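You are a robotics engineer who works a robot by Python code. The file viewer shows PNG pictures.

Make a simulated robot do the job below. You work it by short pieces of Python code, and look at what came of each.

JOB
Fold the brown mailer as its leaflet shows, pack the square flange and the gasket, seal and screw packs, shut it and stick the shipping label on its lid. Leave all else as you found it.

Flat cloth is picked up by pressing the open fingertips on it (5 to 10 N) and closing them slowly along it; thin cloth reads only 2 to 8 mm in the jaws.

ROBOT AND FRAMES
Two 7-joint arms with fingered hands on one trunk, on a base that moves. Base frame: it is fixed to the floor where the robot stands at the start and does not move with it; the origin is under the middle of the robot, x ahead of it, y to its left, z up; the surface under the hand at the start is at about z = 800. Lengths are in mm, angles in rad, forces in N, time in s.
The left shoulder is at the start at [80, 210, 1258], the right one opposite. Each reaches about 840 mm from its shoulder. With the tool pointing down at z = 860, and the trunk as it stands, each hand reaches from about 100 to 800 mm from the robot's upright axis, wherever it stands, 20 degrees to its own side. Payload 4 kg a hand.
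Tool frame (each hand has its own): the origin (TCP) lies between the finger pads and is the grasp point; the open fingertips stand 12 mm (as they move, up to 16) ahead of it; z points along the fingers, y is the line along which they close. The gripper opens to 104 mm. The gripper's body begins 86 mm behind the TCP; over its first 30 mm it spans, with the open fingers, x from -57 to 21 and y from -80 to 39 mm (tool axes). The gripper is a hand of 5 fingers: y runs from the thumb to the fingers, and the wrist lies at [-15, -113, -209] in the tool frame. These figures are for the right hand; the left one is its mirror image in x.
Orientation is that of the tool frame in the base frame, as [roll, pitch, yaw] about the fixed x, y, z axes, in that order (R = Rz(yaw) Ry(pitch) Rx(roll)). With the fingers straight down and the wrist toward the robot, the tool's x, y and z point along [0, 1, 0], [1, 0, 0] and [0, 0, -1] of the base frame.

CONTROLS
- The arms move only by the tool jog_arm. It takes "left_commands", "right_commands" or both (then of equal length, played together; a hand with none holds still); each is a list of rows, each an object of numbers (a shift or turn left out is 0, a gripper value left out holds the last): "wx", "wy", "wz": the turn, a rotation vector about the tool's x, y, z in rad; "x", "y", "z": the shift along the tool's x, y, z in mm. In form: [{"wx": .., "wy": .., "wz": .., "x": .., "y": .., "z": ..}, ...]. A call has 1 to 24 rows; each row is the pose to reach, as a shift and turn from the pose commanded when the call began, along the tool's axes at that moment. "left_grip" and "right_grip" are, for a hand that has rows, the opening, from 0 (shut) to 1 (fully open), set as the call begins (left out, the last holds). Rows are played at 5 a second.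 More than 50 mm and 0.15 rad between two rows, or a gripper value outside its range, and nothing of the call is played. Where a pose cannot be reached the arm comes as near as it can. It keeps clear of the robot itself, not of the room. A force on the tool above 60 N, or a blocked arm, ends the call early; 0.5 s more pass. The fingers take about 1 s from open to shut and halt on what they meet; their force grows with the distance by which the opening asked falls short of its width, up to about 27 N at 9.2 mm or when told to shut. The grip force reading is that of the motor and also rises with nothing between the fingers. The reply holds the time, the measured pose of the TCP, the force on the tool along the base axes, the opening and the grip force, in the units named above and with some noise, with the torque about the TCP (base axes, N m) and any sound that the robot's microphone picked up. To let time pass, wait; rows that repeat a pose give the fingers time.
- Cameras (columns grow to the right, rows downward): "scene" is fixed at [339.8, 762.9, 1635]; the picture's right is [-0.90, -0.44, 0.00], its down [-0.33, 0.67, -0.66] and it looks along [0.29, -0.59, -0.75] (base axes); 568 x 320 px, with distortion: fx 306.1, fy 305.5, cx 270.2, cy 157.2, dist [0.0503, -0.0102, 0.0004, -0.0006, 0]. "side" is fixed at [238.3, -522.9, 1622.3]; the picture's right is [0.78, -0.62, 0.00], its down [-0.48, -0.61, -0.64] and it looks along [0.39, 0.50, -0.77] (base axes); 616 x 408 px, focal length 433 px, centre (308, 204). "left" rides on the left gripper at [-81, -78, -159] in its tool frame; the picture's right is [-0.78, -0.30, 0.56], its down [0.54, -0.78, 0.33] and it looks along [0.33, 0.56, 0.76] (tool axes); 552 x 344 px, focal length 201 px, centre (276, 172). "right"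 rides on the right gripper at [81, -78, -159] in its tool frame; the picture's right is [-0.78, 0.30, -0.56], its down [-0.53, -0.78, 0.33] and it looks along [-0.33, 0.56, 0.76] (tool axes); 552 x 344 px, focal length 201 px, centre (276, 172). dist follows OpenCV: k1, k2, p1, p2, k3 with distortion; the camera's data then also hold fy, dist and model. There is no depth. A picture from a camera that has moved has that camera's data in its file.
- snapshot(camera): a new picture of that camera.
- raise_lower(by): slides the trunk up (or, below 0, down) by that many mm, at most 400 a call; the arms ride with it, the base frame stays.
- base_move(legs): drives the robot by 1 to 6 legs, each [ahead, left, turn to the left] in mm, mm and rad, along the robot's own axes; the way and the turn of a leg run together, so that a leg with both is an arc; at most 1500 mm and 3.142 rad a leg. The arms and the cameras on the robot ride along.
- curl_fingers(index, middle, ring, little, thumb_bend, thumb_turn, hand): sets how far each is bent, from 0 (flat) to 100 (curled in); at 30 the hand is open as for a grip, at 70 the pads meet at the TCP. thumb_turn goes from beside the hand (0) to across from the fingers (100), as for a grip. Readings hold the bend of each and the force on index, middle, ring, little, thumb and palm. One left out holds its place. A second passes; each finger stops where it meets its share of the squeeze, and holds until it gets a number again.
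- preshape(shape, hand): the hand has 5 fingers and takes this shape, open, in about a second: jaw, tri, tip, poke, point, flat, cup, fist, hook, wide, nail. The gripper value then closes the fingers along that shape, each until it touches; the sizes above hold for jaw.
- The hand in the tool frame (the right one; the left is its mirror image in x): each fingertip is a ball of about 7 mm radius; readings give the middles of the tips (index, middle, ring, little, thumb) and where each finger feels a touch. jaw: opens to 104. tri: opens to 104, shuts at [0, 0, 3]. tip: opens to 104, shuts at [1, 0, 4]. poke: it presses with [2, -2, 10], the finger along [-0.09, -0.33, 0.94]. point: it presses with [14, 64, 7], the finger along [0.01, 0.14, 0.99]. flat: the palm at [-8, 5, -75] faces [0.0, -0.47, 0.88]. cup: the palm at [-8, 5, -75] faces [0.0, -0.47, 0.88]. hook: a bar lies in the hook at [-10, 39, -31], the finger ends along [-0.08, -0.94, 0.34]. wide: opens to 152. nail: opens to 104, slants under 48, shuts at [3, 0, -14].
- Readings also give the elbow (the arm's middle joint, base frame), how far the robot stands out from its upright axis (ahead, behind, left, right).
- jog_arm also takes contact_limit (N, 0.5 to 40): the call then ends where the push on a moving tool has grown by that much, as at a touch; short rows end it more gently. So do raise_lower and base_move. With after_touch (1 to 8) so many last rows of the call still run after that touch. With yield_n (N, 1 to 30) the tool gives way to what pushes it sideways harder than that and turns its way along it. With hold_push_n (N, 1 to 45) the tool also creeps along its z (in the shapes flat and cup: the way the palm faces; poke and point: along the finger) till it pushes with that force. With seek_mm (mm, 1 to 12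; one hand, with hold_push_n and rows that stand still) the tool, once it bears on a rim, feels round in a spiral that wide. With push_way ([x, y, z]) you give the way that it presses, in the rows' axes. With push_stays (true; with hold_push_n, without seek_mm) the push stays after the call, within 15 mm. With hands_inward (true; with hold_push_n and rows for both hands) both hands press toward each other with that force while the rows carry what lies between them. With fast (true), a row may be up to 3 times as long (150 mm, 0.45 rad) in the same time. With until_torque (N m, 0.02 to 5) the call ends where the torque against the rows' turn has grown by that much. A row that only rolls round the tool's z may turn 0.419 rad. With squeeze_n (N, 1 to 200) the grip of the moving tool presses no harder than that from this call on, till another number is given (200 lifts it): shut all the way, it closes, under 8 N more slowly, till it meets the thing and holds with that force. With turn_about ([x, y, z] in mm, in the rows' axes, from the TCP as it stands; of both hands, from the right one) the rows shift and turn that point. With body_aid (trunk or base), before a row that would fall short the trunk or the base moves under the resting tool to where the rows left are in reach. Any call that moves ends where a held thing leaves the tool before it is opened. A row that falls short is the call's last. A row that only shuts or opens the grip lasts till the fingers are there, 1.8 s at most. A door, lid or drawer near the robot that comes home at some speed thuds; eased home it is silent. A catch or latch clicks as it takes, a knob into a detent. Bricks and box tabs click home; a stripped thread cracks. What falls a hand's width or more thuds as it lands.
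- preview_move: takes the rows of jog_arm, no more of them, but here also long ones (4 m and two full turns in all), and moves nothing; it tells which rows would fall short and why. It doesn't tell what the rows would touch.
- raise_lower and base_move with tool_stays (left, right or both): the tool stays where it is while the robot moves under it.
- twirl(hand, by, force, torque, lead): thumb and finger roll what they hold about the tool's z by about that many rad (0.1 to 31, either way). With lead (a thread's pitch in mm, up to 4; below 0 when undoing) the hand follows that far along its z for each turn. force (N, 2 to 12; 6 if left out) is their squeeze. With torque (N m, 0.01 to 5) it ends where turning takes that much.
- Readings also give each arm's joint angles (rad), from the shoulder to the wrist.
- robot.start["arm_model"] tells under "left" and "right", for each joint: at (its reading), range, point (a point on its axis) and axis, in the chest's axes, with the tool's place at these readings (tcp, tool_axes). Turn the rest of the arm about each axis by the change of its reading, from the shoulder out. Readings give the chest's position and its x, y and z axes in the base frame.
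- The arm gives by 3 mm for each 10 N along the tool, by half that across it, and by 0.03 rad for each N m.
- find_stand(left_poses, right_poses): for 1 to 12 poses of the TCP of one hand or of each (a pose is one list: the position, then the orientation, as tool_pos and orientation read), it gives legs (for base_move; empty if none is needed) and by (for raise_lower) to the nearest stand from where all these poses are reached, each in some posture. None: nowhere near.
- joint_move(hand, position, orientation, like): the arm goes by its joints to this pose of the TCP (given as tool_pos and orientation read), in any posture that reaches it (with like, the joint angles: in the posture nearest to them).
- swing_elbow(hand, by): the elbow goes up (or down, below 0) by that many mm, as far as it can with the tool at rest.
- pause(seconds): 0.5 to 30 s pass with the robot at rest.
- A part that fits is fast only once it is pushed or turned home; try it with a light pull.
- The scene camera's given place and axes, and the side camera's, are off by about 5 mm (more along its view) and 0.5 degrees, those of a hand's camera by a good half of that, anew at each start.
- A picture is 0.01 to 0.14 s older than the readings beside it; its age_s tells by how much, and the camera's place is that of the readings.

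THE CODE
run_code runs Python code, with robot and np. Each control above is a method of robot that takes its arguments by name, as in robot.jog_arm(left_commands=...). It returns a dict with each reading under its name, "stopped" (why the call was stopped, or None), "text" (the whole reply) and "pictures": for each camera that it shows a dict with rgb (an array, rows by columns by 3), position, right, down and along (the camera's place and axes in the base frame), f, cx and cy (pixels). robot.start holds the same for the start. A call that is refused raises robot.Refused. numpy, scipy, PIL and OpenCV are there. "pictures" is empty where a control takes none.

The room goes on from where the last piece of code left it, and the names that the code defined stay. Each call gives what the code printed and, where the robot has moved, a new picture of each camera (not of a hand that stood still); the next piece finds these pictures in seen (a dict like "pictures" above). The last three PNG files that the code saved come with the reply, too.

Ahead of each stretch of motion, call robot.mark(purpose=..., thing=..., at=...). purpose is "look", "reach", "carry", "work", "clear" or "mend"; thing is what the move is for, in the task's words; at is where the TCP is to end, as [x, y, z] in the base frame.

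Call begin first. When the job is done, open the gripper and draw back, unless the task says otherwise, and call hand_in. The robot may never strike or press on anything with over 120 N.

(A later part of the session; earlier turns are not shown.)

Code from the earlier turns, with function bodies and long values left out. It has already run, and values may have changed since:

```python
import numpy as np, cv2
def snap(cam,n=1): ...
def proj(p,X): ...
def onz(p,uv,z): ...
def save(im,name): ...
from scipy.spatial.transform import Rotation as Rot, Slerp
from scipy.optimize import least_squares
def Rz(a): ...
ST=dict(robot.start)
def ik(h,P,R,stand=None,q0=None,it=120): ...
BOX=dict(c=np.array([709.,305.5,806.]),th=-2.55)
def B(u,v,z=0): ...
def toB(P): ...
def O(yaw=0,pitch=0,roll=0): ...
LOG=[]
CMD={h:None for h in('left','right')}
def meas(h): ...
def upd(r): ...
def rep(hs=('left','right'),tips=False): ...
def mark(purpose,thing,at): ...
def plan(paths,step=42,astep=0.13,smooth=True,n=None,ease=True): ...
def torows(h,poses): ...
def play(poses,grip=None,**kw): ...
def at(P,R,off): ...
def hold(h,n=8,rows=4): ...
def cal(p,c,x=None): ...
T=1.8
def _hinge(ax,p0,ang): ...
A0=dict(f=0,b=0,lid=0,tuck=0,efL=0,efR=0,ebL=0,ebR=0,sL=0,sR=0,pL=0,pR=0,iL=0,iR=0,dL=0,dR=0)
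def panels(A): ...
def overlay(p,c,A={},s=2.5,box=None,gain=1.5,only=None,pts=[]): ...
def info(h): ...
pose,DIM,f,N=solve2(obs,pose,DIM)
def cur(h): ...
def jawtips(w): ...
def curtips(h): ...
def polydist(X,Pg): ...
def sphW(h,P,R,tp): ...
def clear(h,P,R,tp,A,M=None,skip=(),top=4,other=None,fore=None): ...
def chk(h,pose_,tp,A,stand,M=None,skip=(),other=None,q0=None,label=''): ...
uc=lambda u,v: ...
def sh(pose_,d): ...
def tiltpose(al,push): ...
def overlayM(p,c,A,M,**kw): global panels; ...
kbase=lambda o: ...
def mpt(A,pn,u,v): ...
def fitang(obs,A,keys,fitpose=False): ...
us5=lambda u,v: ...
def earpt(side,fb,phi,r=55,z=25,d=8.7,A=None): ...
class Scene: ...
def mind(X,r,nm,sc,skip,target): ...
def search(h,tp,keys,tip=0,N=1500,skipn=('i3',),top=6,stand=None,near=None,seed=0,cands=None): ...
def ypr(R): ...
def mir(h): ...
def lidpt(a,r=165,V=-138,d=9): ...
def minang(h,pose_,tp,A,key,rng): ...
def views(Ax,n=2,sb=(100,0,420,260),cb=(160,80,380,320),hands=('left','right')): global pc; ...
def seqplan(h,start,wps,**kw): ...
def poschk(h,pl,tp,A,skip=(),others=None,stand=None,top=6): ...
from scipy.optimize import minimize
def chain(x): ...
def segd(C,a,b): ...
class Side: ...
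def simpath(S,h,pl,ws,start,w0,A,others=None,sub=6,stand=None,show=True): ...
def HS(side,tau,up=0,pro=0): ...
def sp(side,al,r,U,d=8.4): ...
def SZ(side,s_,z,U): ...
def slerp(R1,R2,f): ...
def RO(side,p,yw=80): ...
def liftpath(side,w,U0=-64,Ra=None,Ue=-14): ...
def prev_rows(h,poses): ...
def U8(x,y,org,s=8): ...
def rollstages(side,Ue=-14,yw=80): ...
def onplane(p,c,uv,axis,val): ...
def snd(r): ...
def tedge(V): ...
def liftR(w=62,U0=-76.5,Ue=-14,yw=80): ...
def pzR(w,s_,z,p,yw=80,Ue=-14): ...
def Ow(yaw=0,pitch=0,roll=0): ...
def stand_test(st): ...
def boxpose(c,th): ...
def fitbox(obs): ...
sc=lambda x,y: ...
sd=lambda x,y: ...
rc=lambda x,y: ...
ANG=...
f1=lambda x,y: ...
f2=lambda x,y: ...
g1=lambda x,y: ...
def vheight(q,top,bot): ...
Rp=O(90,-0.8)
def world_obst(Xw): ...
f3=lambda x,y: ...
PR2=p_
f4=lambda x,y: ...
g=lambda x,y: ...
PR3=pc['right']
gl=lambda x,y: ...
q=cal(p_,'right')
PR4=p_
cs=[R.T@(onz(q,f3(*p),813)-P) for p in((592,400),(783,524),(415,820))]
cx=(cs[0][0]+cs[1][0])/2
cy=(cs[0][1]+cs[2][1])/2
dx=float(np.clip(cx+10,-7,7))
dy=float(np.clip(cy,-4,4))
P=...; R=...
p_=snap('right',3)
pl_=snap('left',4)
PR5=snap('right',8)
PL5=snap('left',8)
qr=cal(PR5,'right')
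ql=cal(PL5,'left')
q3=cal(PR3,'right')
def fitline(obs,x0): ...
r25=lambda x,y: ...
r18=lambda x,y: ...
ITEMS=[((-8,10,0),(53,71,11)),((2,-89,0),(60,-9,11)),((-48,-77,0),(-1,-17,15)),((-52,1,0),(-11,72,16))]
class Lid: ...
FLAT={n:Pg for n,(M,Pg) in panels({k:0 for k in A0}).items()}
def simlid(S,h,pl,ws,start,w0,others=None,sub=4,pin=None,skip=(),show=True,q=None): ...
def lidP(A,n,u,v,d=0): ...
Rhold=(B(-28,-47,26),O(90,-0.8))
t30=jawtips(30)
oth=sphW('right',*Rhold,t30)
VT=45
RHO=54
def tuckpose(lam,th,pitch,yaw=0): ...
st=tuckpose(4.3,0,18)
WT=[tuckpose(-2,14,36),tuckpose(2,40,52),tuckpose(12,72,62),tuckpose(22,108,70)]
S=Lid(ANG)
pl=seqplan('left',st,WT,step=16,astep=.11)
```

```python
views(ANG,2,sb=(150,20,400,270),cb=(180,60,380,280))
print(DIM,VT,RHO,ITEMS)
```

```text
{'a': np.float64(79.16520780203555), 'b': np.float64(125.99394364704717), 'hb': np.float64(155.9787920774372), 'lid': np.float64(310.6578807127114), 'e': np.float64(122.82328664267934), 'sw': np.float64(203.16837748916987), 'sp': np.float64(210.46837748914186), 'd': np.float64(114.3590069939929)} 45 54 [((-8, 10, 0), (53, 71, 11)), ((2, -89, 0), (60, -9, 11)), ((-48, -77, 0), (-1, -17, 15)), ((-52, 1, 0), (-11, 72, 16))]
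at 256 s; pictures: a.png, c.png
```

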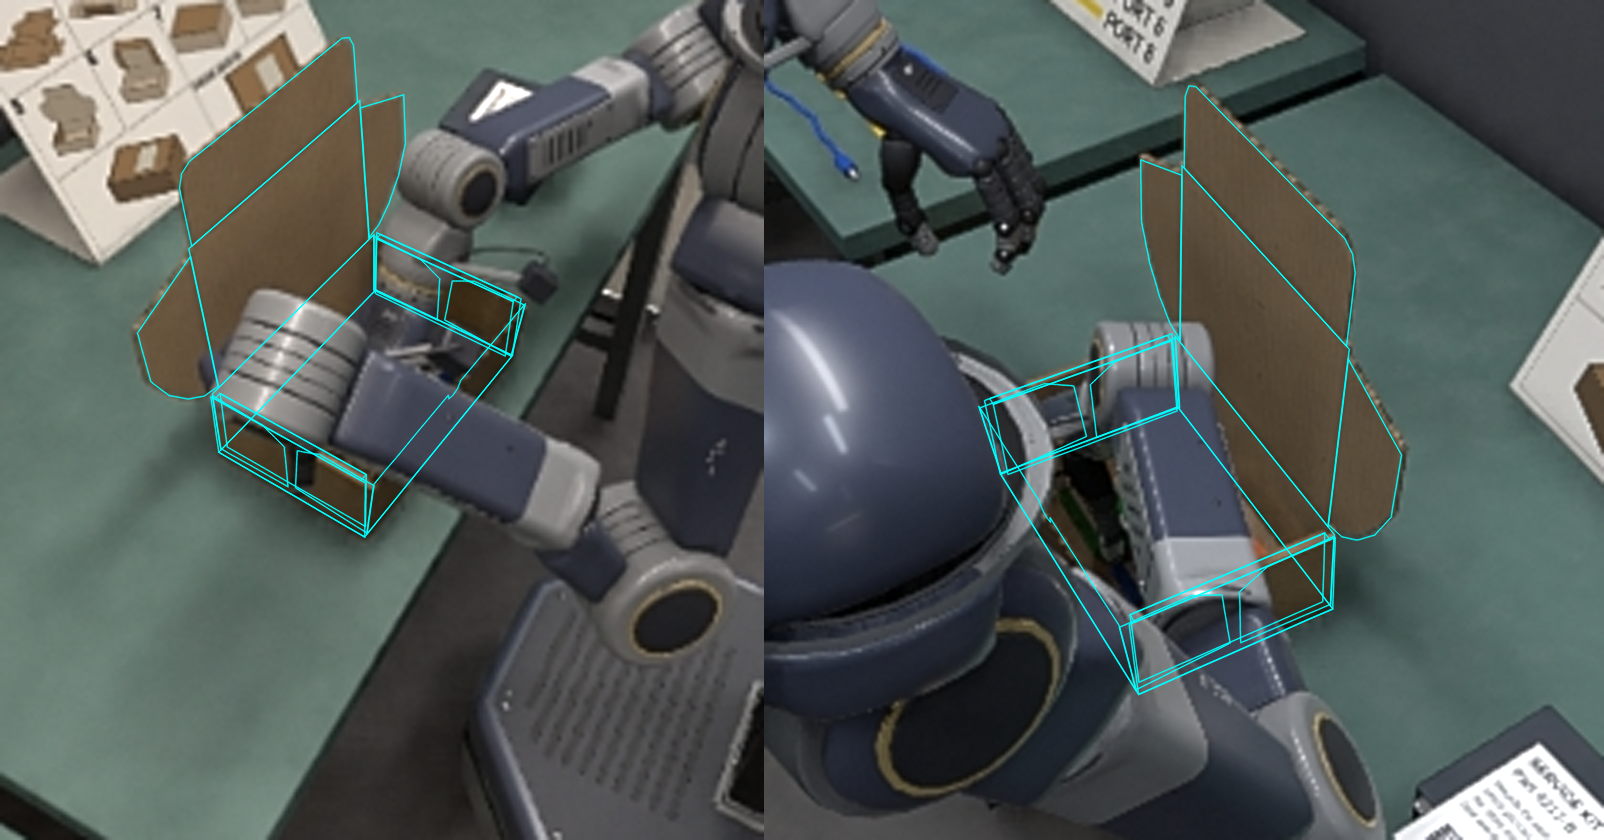

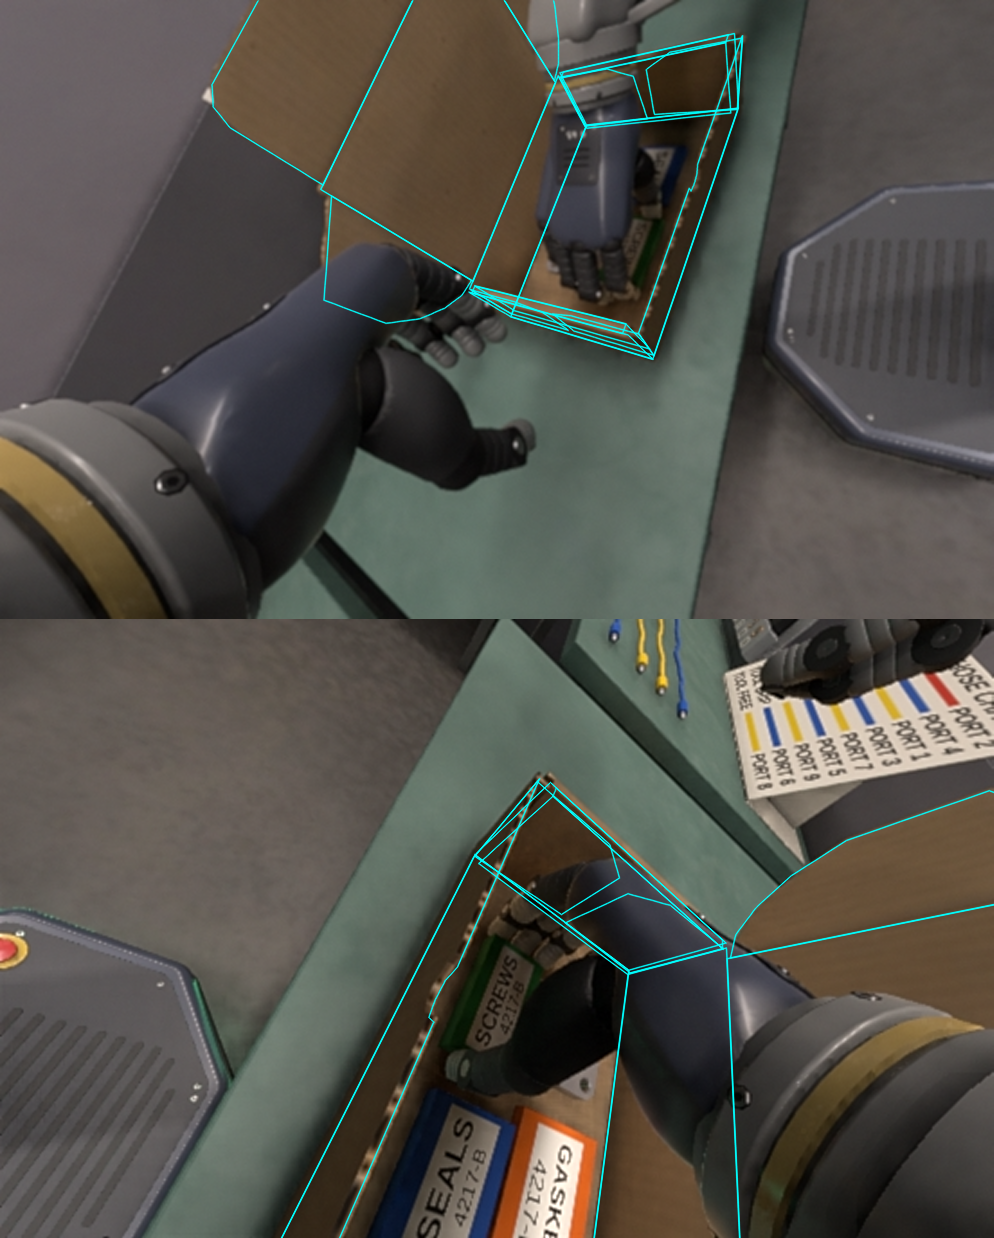

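```python
import cv2
def _rgb(p): return p['rgb'] if isinstance(p,dict) else p
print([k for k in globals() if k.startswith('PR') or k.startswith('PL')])
im=np.hstack([cv2.resize(_rgb(PR2),None,fx=1.6,fy=1.6,interpolation=cv2.INTER_CUBIC),cv2.resize(_rgb(PR4),None,fx=1.6,fy=1.6,interpolation=cv2.INTER_CUBIC)])
save(im,'b.png')
st=tuckpose(4.3,0,18)
WT=[(-2,14,36),(2,40,52),(12,72,62),(22,108,70)]
print(toB(st[0]),[toB(tuckpose(*w)[0]).round() for w in WT])
pre=(st[0]-st[1]@np.array([0,0,30.]),st[1])
print(toB(cur('left')[0]))
pl=seqplan('left',cur('left'),[(B(-30,150,300),O(-20,15)),pre,st]+[tuckpose(*w) for w in WT])
prev_rows('left',pl)
rep()
```

```text
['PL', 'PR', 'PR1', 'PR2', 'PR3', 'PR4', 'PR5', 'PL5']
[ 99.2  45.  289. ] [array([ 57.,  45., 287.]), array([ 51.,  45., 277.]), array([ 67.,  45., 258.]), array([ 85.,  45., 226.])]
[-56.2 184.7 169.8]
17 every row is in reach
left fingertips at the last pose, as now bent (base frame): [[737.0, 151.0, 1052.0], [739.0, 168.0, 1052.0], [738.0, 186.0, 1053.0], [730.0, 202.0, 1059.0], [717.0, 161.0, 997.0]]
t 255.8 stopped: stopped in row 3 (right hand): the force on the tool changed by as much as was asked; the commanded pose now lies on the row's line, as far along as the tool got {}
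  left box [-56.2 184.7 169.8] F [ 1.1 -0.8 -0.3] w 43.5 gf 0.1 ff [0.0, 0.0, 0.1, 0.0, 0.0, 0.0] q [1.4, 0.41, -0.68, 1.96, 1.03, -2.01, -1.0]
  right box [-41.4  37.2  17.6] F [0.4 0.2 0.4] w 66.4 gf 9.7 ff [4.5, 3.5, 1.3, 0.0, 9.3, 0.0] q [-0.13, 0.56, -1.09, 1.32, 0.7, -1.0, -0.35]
at 256 s; pictures: scene, side, b.png
```

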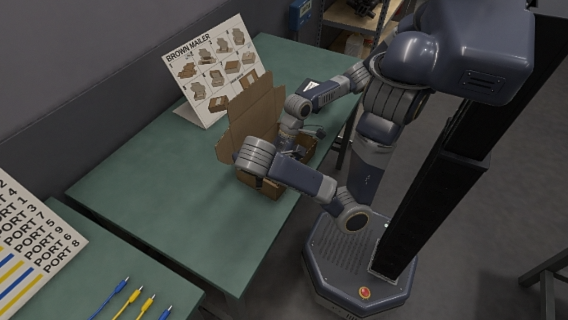

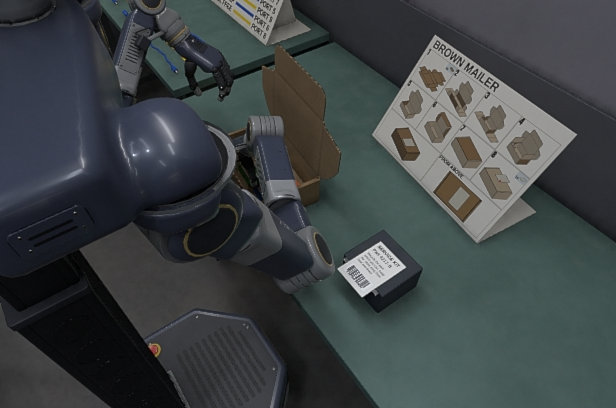

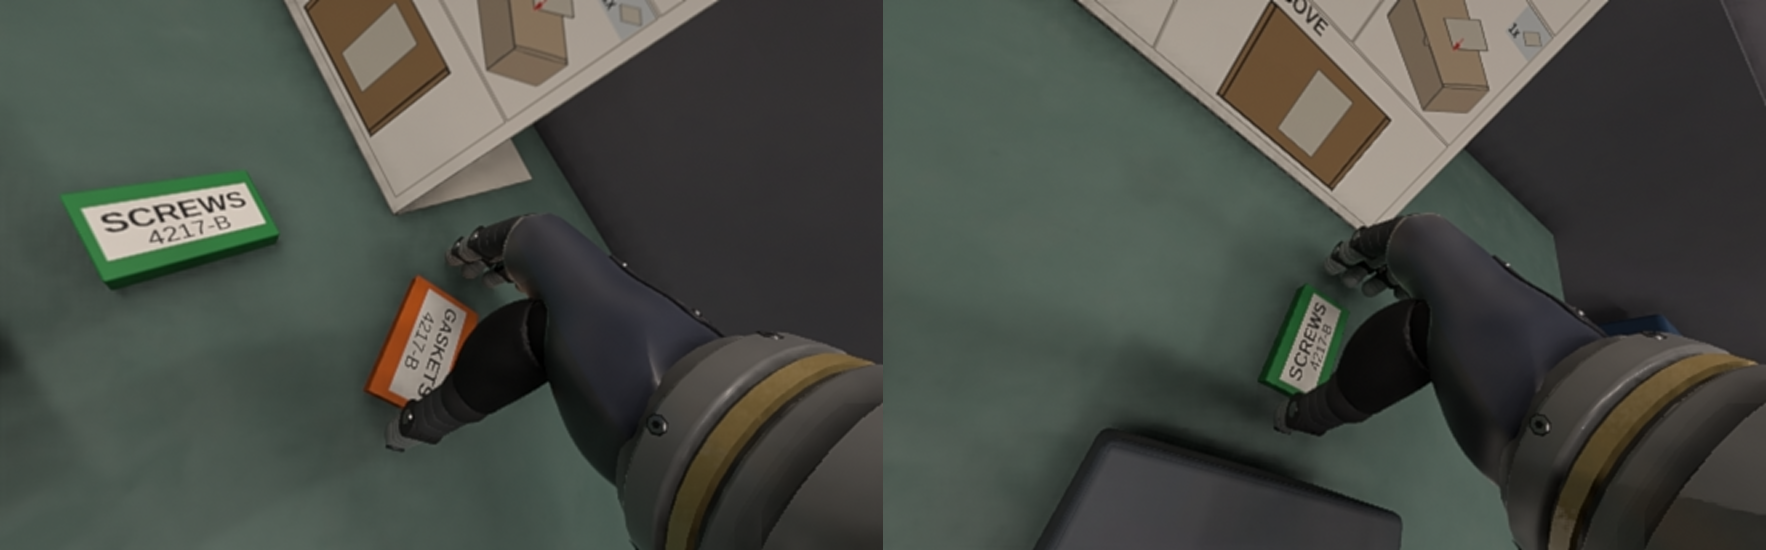

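```python
print(toB(Rhold[0]))
PR_,RR_=cur('right')
wR=[(B(-40,35,42),RR_),(B(-30,-40,44),Rhold[1]),(B(-28,-47,31),Rhold[1])]
pre=(st[0]-st[1]@np.array([0,0,38.]),st[1]); print(toB(pre[0]))
wL=[(B(-20,160,290),O(-25,12)),(B(60,70,345),O(-5,18)),pre]
pl=plan({'left':wL,'right':wR})
oR=[sphW('right',*p,jawtips(60)) for p in pl['right']]
poschk('left',pl['left'],jawtips(44),ANG,others=oR)
poschk('right',pl['right'],jawtips(76),ANG)
for p in pl['left']: print(toB(p[0]).round(), clear('left',*p,jawtips(44),ANG,top=2))
pl2=seqplan('left',pre,[st])
for p in pl2: print(toB(p[0]).round(), clear('left',*p,jawtips(44),ANG,top=2))
S=Lid(ANG)
pl3=seqplan('left',st,[tuckpose(*w) for w in WT],step=20,astep=0.09)
tr=simlid(S,'left',pl3,[3]*len(pl3),st,3,others=sphW('right',*Rhold,jawtips(30)),pin=RHO,skip=())
```

```text
[-28. -47.  26.]
[ 87.4  45.  325.1]
left 9 rows, margin 0.20 err 0 [(27, 'tuck', 'i3', 8), (78, 'lid', 't3', 8), (84, 'dL', 'l2', 0), (101, 'other', 'i3', 0), (105, 'pL', 'i3', 0), (105, 'sL', 'i3', 0)]
right 9 rows, margin 0.84 err 0 [(10, 'iR', 't2', 8), (11, 'base', 'm3', 0), (13, 'table', 'm3', 0), (14, 'efR', 't2', 8), (16, 'pR', 't1', 8), (18, 'sR', 't2', 8)]
[-54. 184. 190.] [(84, 'dL', 'l2'), (105, 'pL', 'i3')]
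[-45. 180. 228.] [(91, 'dL', 'r2'), (103, 'tuck', 'm1')]
[-33. 171. 265.] [(95, 'tuck', 'm1'), (98, 'dL', 'r3')]
[-17. 158. 294.] [(82, 'tuck', 'm2'), (101, 'lid', 'm3')]
[  4. 135. 317.] [(64, 'tuck', 'i3'), (99, 'lid', 'm3')]
[ 27. 107. 334.] [(48, 'tuck', 'm3'), (103, 'lid', 'm3')]
[ 52.  78. 344.] [(42, 'tuck', 'm3'), (109, 'lid', 'm3')]
[ 79.  52. 334.] [(31, 'tuck', 'i3'), (89, 'lid', 't3')]
[ 87.  45. 325.] [(27, 'tuck', 'i3'), (78, 'lid', 't3')]
[ 99.  45. 289.] [(14, 'tuck', 't3'), (40, 'lid', 't3')]
0 w 3 [87, -2, 10, 0, 0] {'tuck:l3': 2.7, 'tuck:t3': 1.9} | mg 0.29 e0 [(142, 'f', 'fore'), (143, 'efL', 'fore')]
1 w 3 [88, 0, 12, 0, 0] {'tuck:l3': 2.8, 'tuck:t3': 1.9} | mg 0.20 e0 [(148, 'other', 'cam'), (157, 'f', 'fore')]
2 w 3 [89, 1, 13, 0, 0] {'tuck:l3': 3.3, 'tuck:t3': 2.2} | mg 0.14 e0 [(144, 'other', 'cam'), (180, 'f', 'fore')]
3 w 3 [89, 2, 16, 0, 0] {'tuck:r3': 0.1, 'tuck:l3': 3.9, 'tuck:t3': 2.7} | mg 0.11 e0 [(140, 'other', 'cam'), (194, 'b', 't3')]
4 w 3 [88, 3, 20, 0, 0] {'tuck:r3': 0.7, 'tuck:l3': 4.2, 'tuck:t3': 3.1} | mg 0.11 e0 [(135, 'other', 'cam'), (193, 'b', 't3')]
5 w 3 [86, 5, 25, 0, 0] {'tuck:l3': 4.6, 'tuck:t3': 2.8} | mg 0.13 e0 [(129, 'other', 'cam'), (190, 'b', 't3')]
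6 w 3 [85, 5, 33, 0, 0] {'tuck:l3': 4.3, 'tuck:t3': 2.2} | mg 0.17 e0 [(113, 'other', 'cam'), (186, 'b', 't3')]
7 w 3 [85, 3, 44, 0, 0] {'tuck:l3': 2.8, 'tuck:t3': 0.4} | mg 0.24 e0 [(96, 'other', 'cam'), (180, 'b', 't3')]
8 w 3 [85, -4, 63, 0, 0] {'tuck:i3': 1.2, 'tuck:m3': 1.1} | mg 0.34 e0 [(76, 'other', 'cam'), (158, 'f', 'wrist')]
9 w 3 [85, -10, 82, 0, 0] {'tuck:i3': 1.3, 'tuck:m3': 1.2} | mg 0.47 e0 [(58, 'other', 'cam'), (126, 'f', 'wrist')]
10 w 3 [85, -15, 102, 0, 0] {'tuck:i3': 1.7, 'tuck:m3': 1.6, 'tuck:t3': 0.4} | mg 0.60 e0 [(47, 'other', 'cam'), (93, 'f', 'fore')]
11 w 3 [85, -17, 108, 0, 0] {'tuck:i3': 2.3, 'tuck:m3': 2.2, 'tuck:t3': 1.2} | mg 0.57 e0 [(46, 'other', 'cam'), (81, 'f', 'fore')]
at 256 s; pictures: none, as the robot has not moved
```

```python
mark('clear','screw pack',B(-40,35,44))
PR_,RR_=cur('right')
rows=[(PR_,RR_),(PR_+[0,0,3],RR_),(B(-40,36,34),RR_),(B(-39,32,44),RR_)]
play({'right':rows},grip={'right':0.73})
rep(('right',))
mark('reach','tuck flap of the mailer',st[0])
pl=plan({'left':wL+[st],'right':[(B(-30,-35,44),Rhold[1]),(B(-28,-47,32),Rhold[1])]})
for p in pl['left'][-5:]: print(toB(p[0]).round(), clear('left',*p,jawtips(44),ANG,top=2))
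```

```text
t 258.4 stopped: None {}
  right box [-38.1  32.2  43.3] F [ 0.1 -1.   1.2] w 77.4 gf 0.0 ff [0.1, 0.0, 0.0, 0.0, 0.1, 0.0] q [-0.11, 0.58, -1.08, 1.4, 0.7, -1.08, -0.33]
[ 27. 107. 334.] [(48, 'tuck', 'm3'), (103, 'lid', 'm3')]
[ 52.  78. 344.] [(42, 'tuck', 'm3'), (109, 'lid', 'm3')]
[ 78.  51. 336.] [(33, 'tuck', 'i3'), (91, 'lid', 't3')]
[ 96.  45. 303.] [(18, 'tuck', 't3'), (54, 'lid', 't3')]
[ 99.  45. 289.] [(14, 'tuck', 't3'), (40, 'lid', 't3')]
at 258 s; pictures: scene, right, side
```

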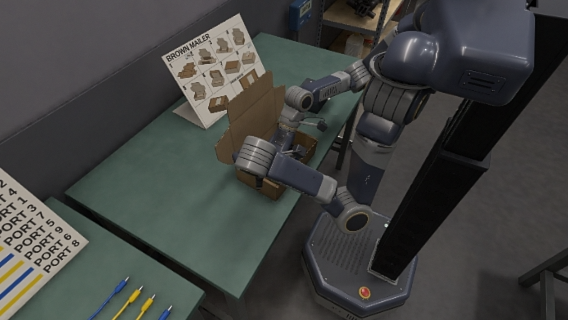

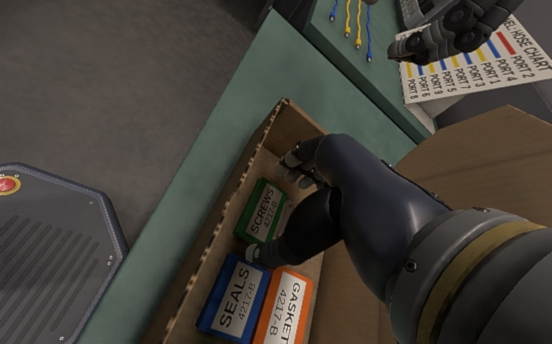

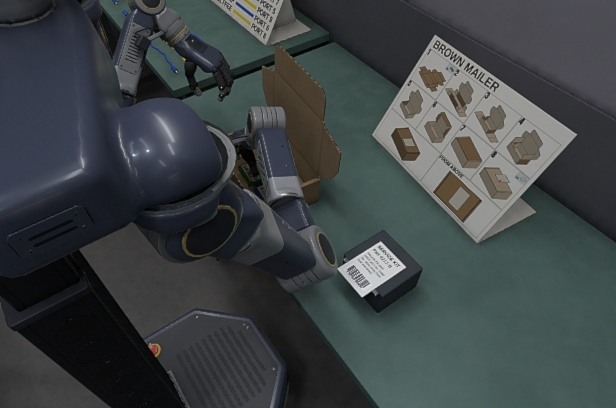

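```python
play(pl,grip={'right':0.29,'left':0.42})
rep()
if not ST['stopped']:
    mark('work','mailer (hold it down)',Rhold[0])
    hold('right',15,4); rep(); info('right')
views(ANG,2,sb=(150,0,400,250),cb=(180,30,380,250))
```

```text
t 260.8 stopped: None {}
  left box [ 99.1  43.3 289.3] F [ 0.3 -0.9 -0.3] w 43.5 gf 0.1 ff [0.1, 0.0, 0.0, 0.0, 0.0, 0.1] q [0.91, 0.78, -1.09, 2.23, 0.42, -1.55, 0.54]
  right box [-28.9 -48.   33.3] F [ 0.6 -0.3 -0.3] w 30.2 gf 0.1 ff [0.1, 0.1, 0.0, 0.0, 0.0, 0.1] q [0.24, 0.38, -1.14, 1.58, 0.68, -1.19, -0.58]
t 262.1 stopped: None {}
  left box [ 98.6  42.8 289.2] F [-0.  -0.5 -0.3] w 43.5 gf 0.0 ff [0.0, 0.0, 0.1, 0.0, 0.0, 0.1] q [0.91, 0.78, -1.09, 2.22, 0.42, -1.55, 0.54]
  right box [-28.4 -47.5  25.1] F [-0.5 -0.9 16.1] w 30.2 gf 0.1 ff [10.6, 0.1, 0.0, 0.0, 5.6, 0.1] q [0.24, 0.37, -1.13, 1.56, 0.68, -1.17, -0.6]
  right thumb/index [-27.9 -69.6  22.2] [-34.  -26.   20.7] F [-0.1 -0.4 11.8] ff [10.6, 0.1, 0.0, 0.0, 5.6, 0.1] touch [[10.4, 22.0, 11.9], None, None, None, [3.9, -27.7, 12.1]]
at 262 s; pictures: scene, right, left, side, a.png, c.png
```

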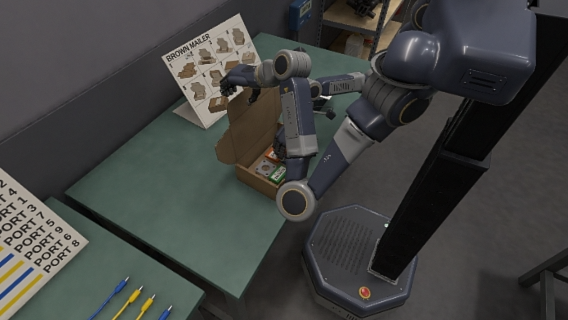

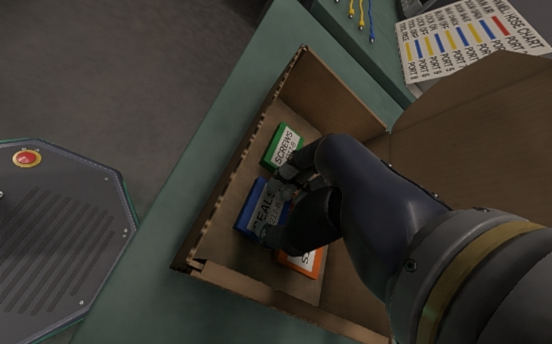

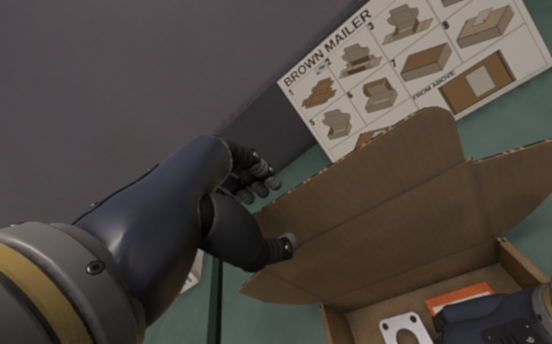

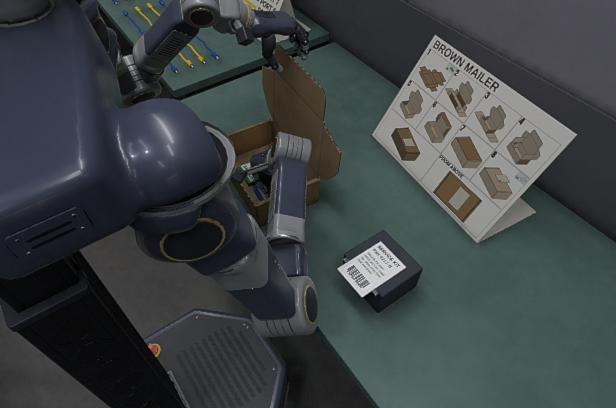

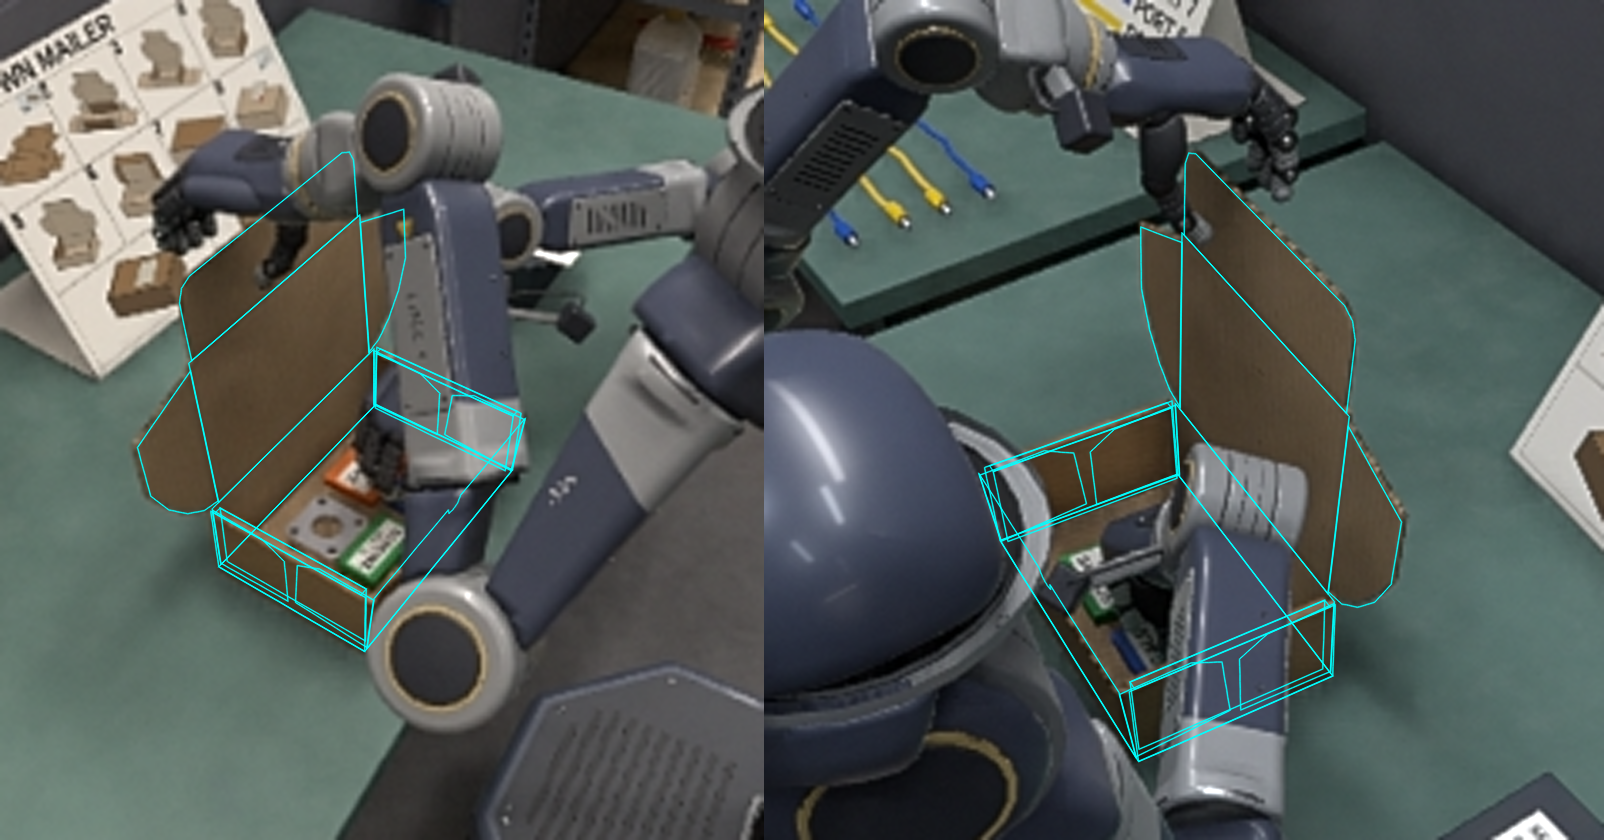

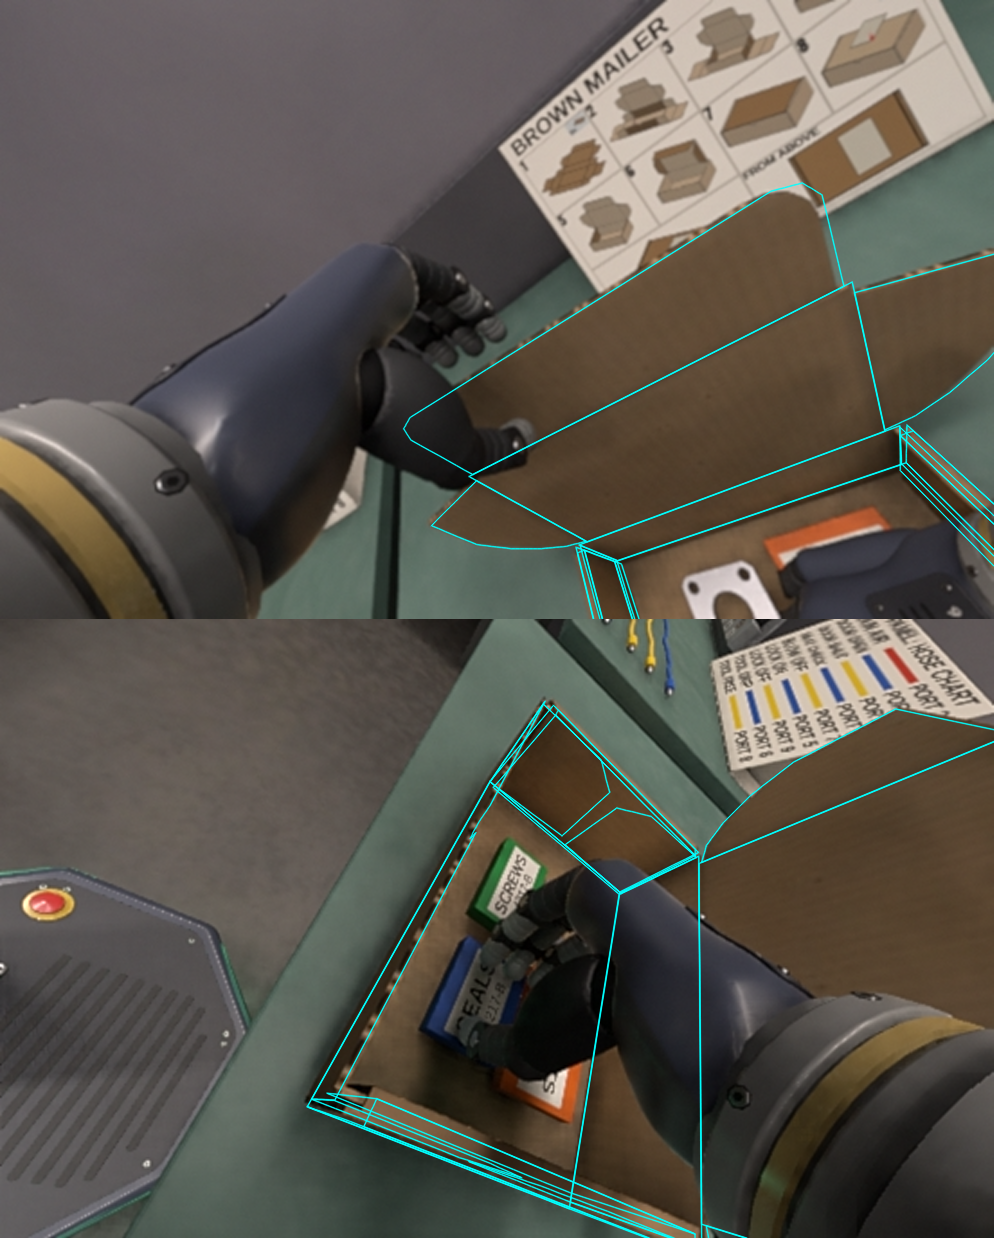

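```python
print(toB(np.array(ST['left_elbow'])))
mark('work','tuck flap of the mailer',tuckpose(*WT[-1])[0])
r=upd(robot.jog_arm(left_commands=[{}],left_grip=0.0,squeeze_n=9)); CMD['left']=None
rep(); info('left')
pl=plan({'left':[tuckpose(*w) for w in WT[:3]]},step=20,astep=0.09)
prev_rows('left',pl['left'])
play(pl)
rep(); info('left'); print(toB(np.array(ST['left_elbow'])))
A1={**ANG,'b':86,'lid':-8,'tuck':72}
views(A1,2,sb=(150,0,400,250),cb=(180,30,380,250))
```

```text
[-211.9  217.4  237.9]
t 264.2 stopped: None {}
  left box [ 97.6  42.3 289. ] F [-1.5  0.7 -0.3] w 0.8 gf 9.2 ff [2.9, 1.1, 2.7, 1.7, 8.7, 0.0] q [0.91, 0.78, -1.09, 2.22, 0.42, -1.55, 0.54]
  right box [-28.4 -47.8  25. ] F [ 0.4 -1.2 13.5] w 30.7 gf 0.0 ff [10.1, 0.0, 0.0, 0.0, 3.4, 0.0] q [0.24, 0.37, -1.13, 1.56, 0.68, -1.17, -0.6]
  left thumb/index [ 88.5  42.4 282.9] [102.5  37.5 286.4] F [-0.2  0.  -0.1] ff [2.9, 1.1, 2.7, 1.7, 8.7, 0.0] touch [[-4.8, -1.1, 1.9], [10.5, -1.3, 0.7], [28.1, 0.3, -0.6], [42.9, 5.0, -13.1], [0.0, -4.6, 5.2]]
10 every row is in reach
left fingertips at the last pose, as now bent (base frame): [[712.0, 159.0, 1059.0], [714.0, 175.0, 1060.0], [715.0, 192.0, 1061.0], [708.0, 208.0, 1070.0], [706.0, 165.0, 1047.0]]
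t 266.7 stopped: None {}
  left box [ 66.7  45.7 261.5] F [-1.8 -2.4  7.1] w 0.8 gf 9.0 ff [5.0, 2.1, 4.7, 0.4, 7.4, 0.0] q [1.81, 0.87, -2.48, 2.18, -1.47, -0.76, 1.95]
  right box [-27.6 -48.2  25.9] F [ 1.1 -1.1 14. ] w 33.3 gf 0.7 ff [10.8, 0.0, 0.0, 0.0, 3.2, 0.1] q [0.24, 0.37, -1.13, 1.56, 0.68, -1.17, -0.6]
  left thumb/index [ 64.5  44.9 253.5] [ 72.4  40.1 264.5] F [-1.8 -2.4  7.1] ff [5.0, 2.1, 4.7, 0.4, 7.4, 0.0] touch [[-5.3, 0.5, 2.9], [11.0, 0.5, 3.2], [28.7, 0.9, -0.6], [43.5, 3.2, -12.4], [-1.2, -1.6, 2.5]]
[-396.3  256.7  276.6]
at 267 s; pictures: scene, right, left, side, a.png, c.png
```

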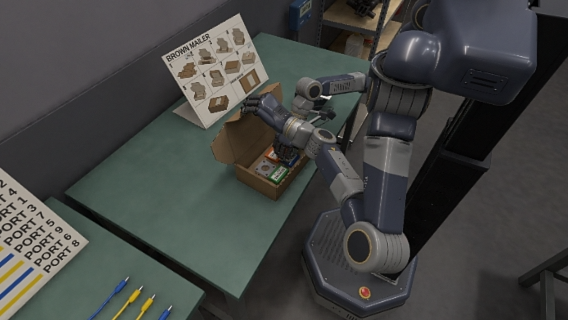

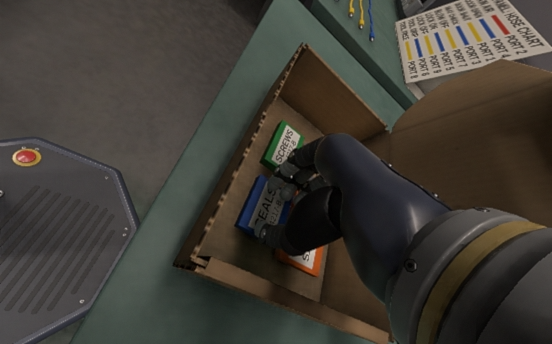

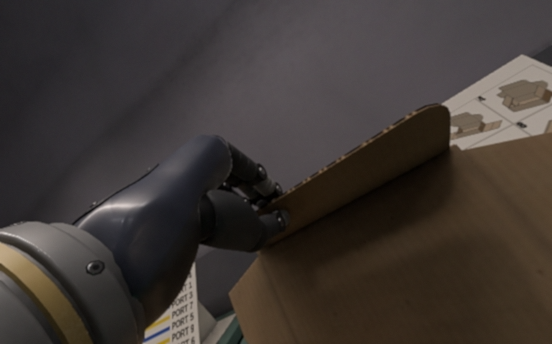

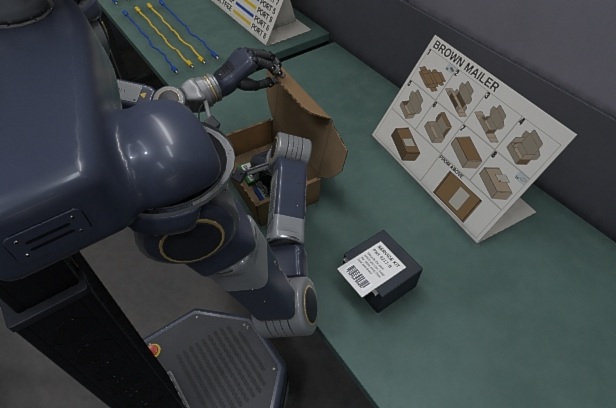

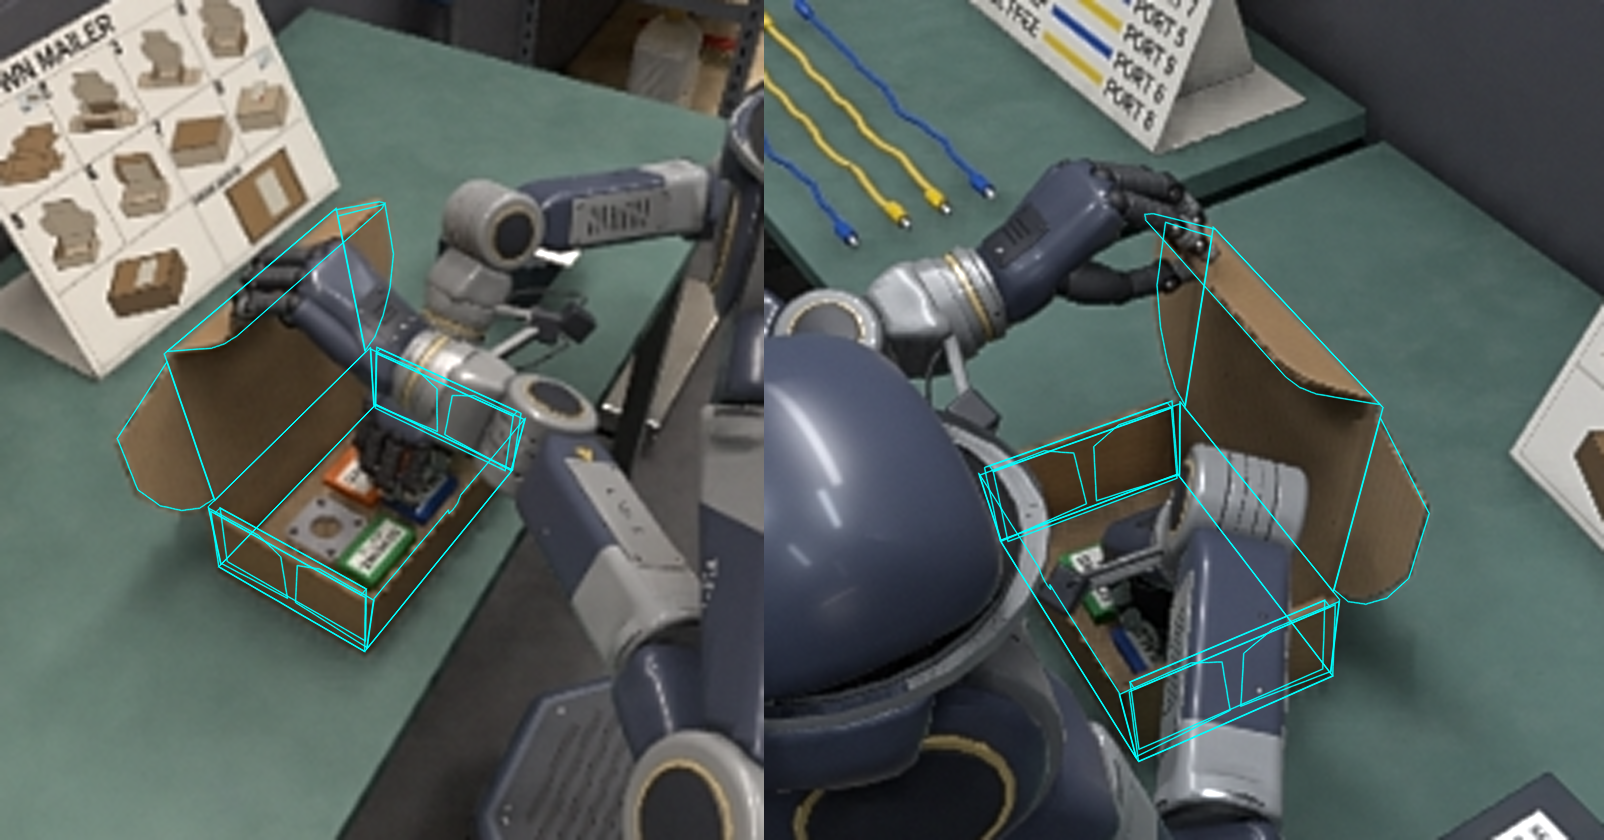

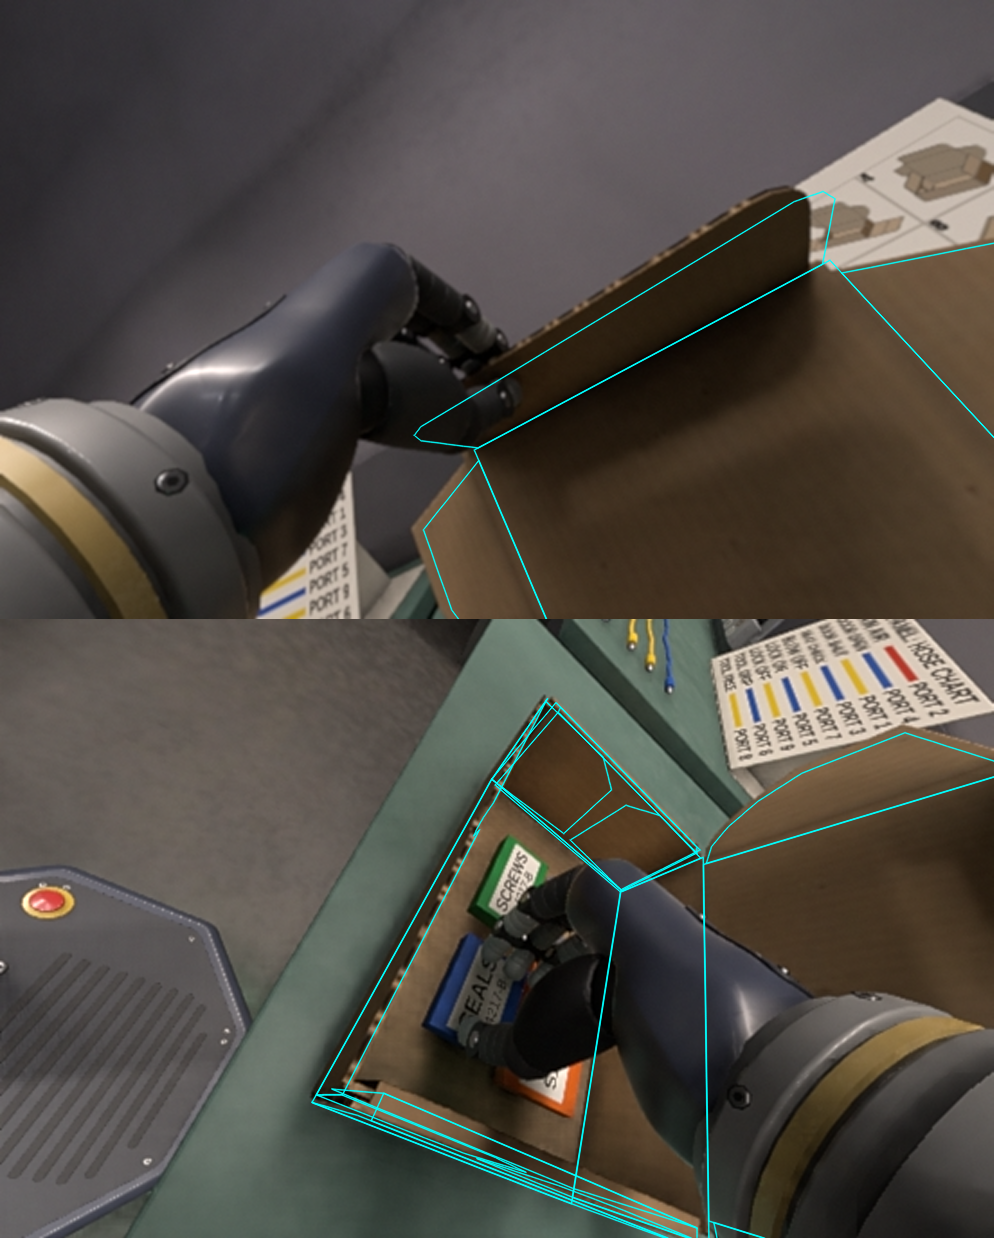

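```python
r=upd(robot.pause(seconds=0.8)); info('left'); print(Rz(-BOX['th'])@np.array(ST['left_torque']), {k:v for k,v in r.items() if 'mean' in k})
A1={**ANG,'b':86,'lid':-7,'tuck':65}
views(A1,3,sb=(230,40,380,190),cb=(190,70,330,190),hands=('left',))
```

```text
  left thumb/index [ 64.5  44.9 253.3] [ 72.4  40.1 264.4] F [-0.8 -3.   5.9] ff [4.7, 1.9, 4.6, 0.4, 7.6, 0.1] touch [[-6.4, 0.8, 3.0], [11.4, 0.8, 3.0], [28.0, 0.5, 0.1], None, [-0.7, -2.2, 2.8]]
[ 0.1  0.  -0. ] {'left_mean force': [-1.22, -2.85, 5.87], 'right_mean force': [0.69, 1.24, 13.5]}
at 268 s; pictures: scene, right, side, a.png, c.png
```

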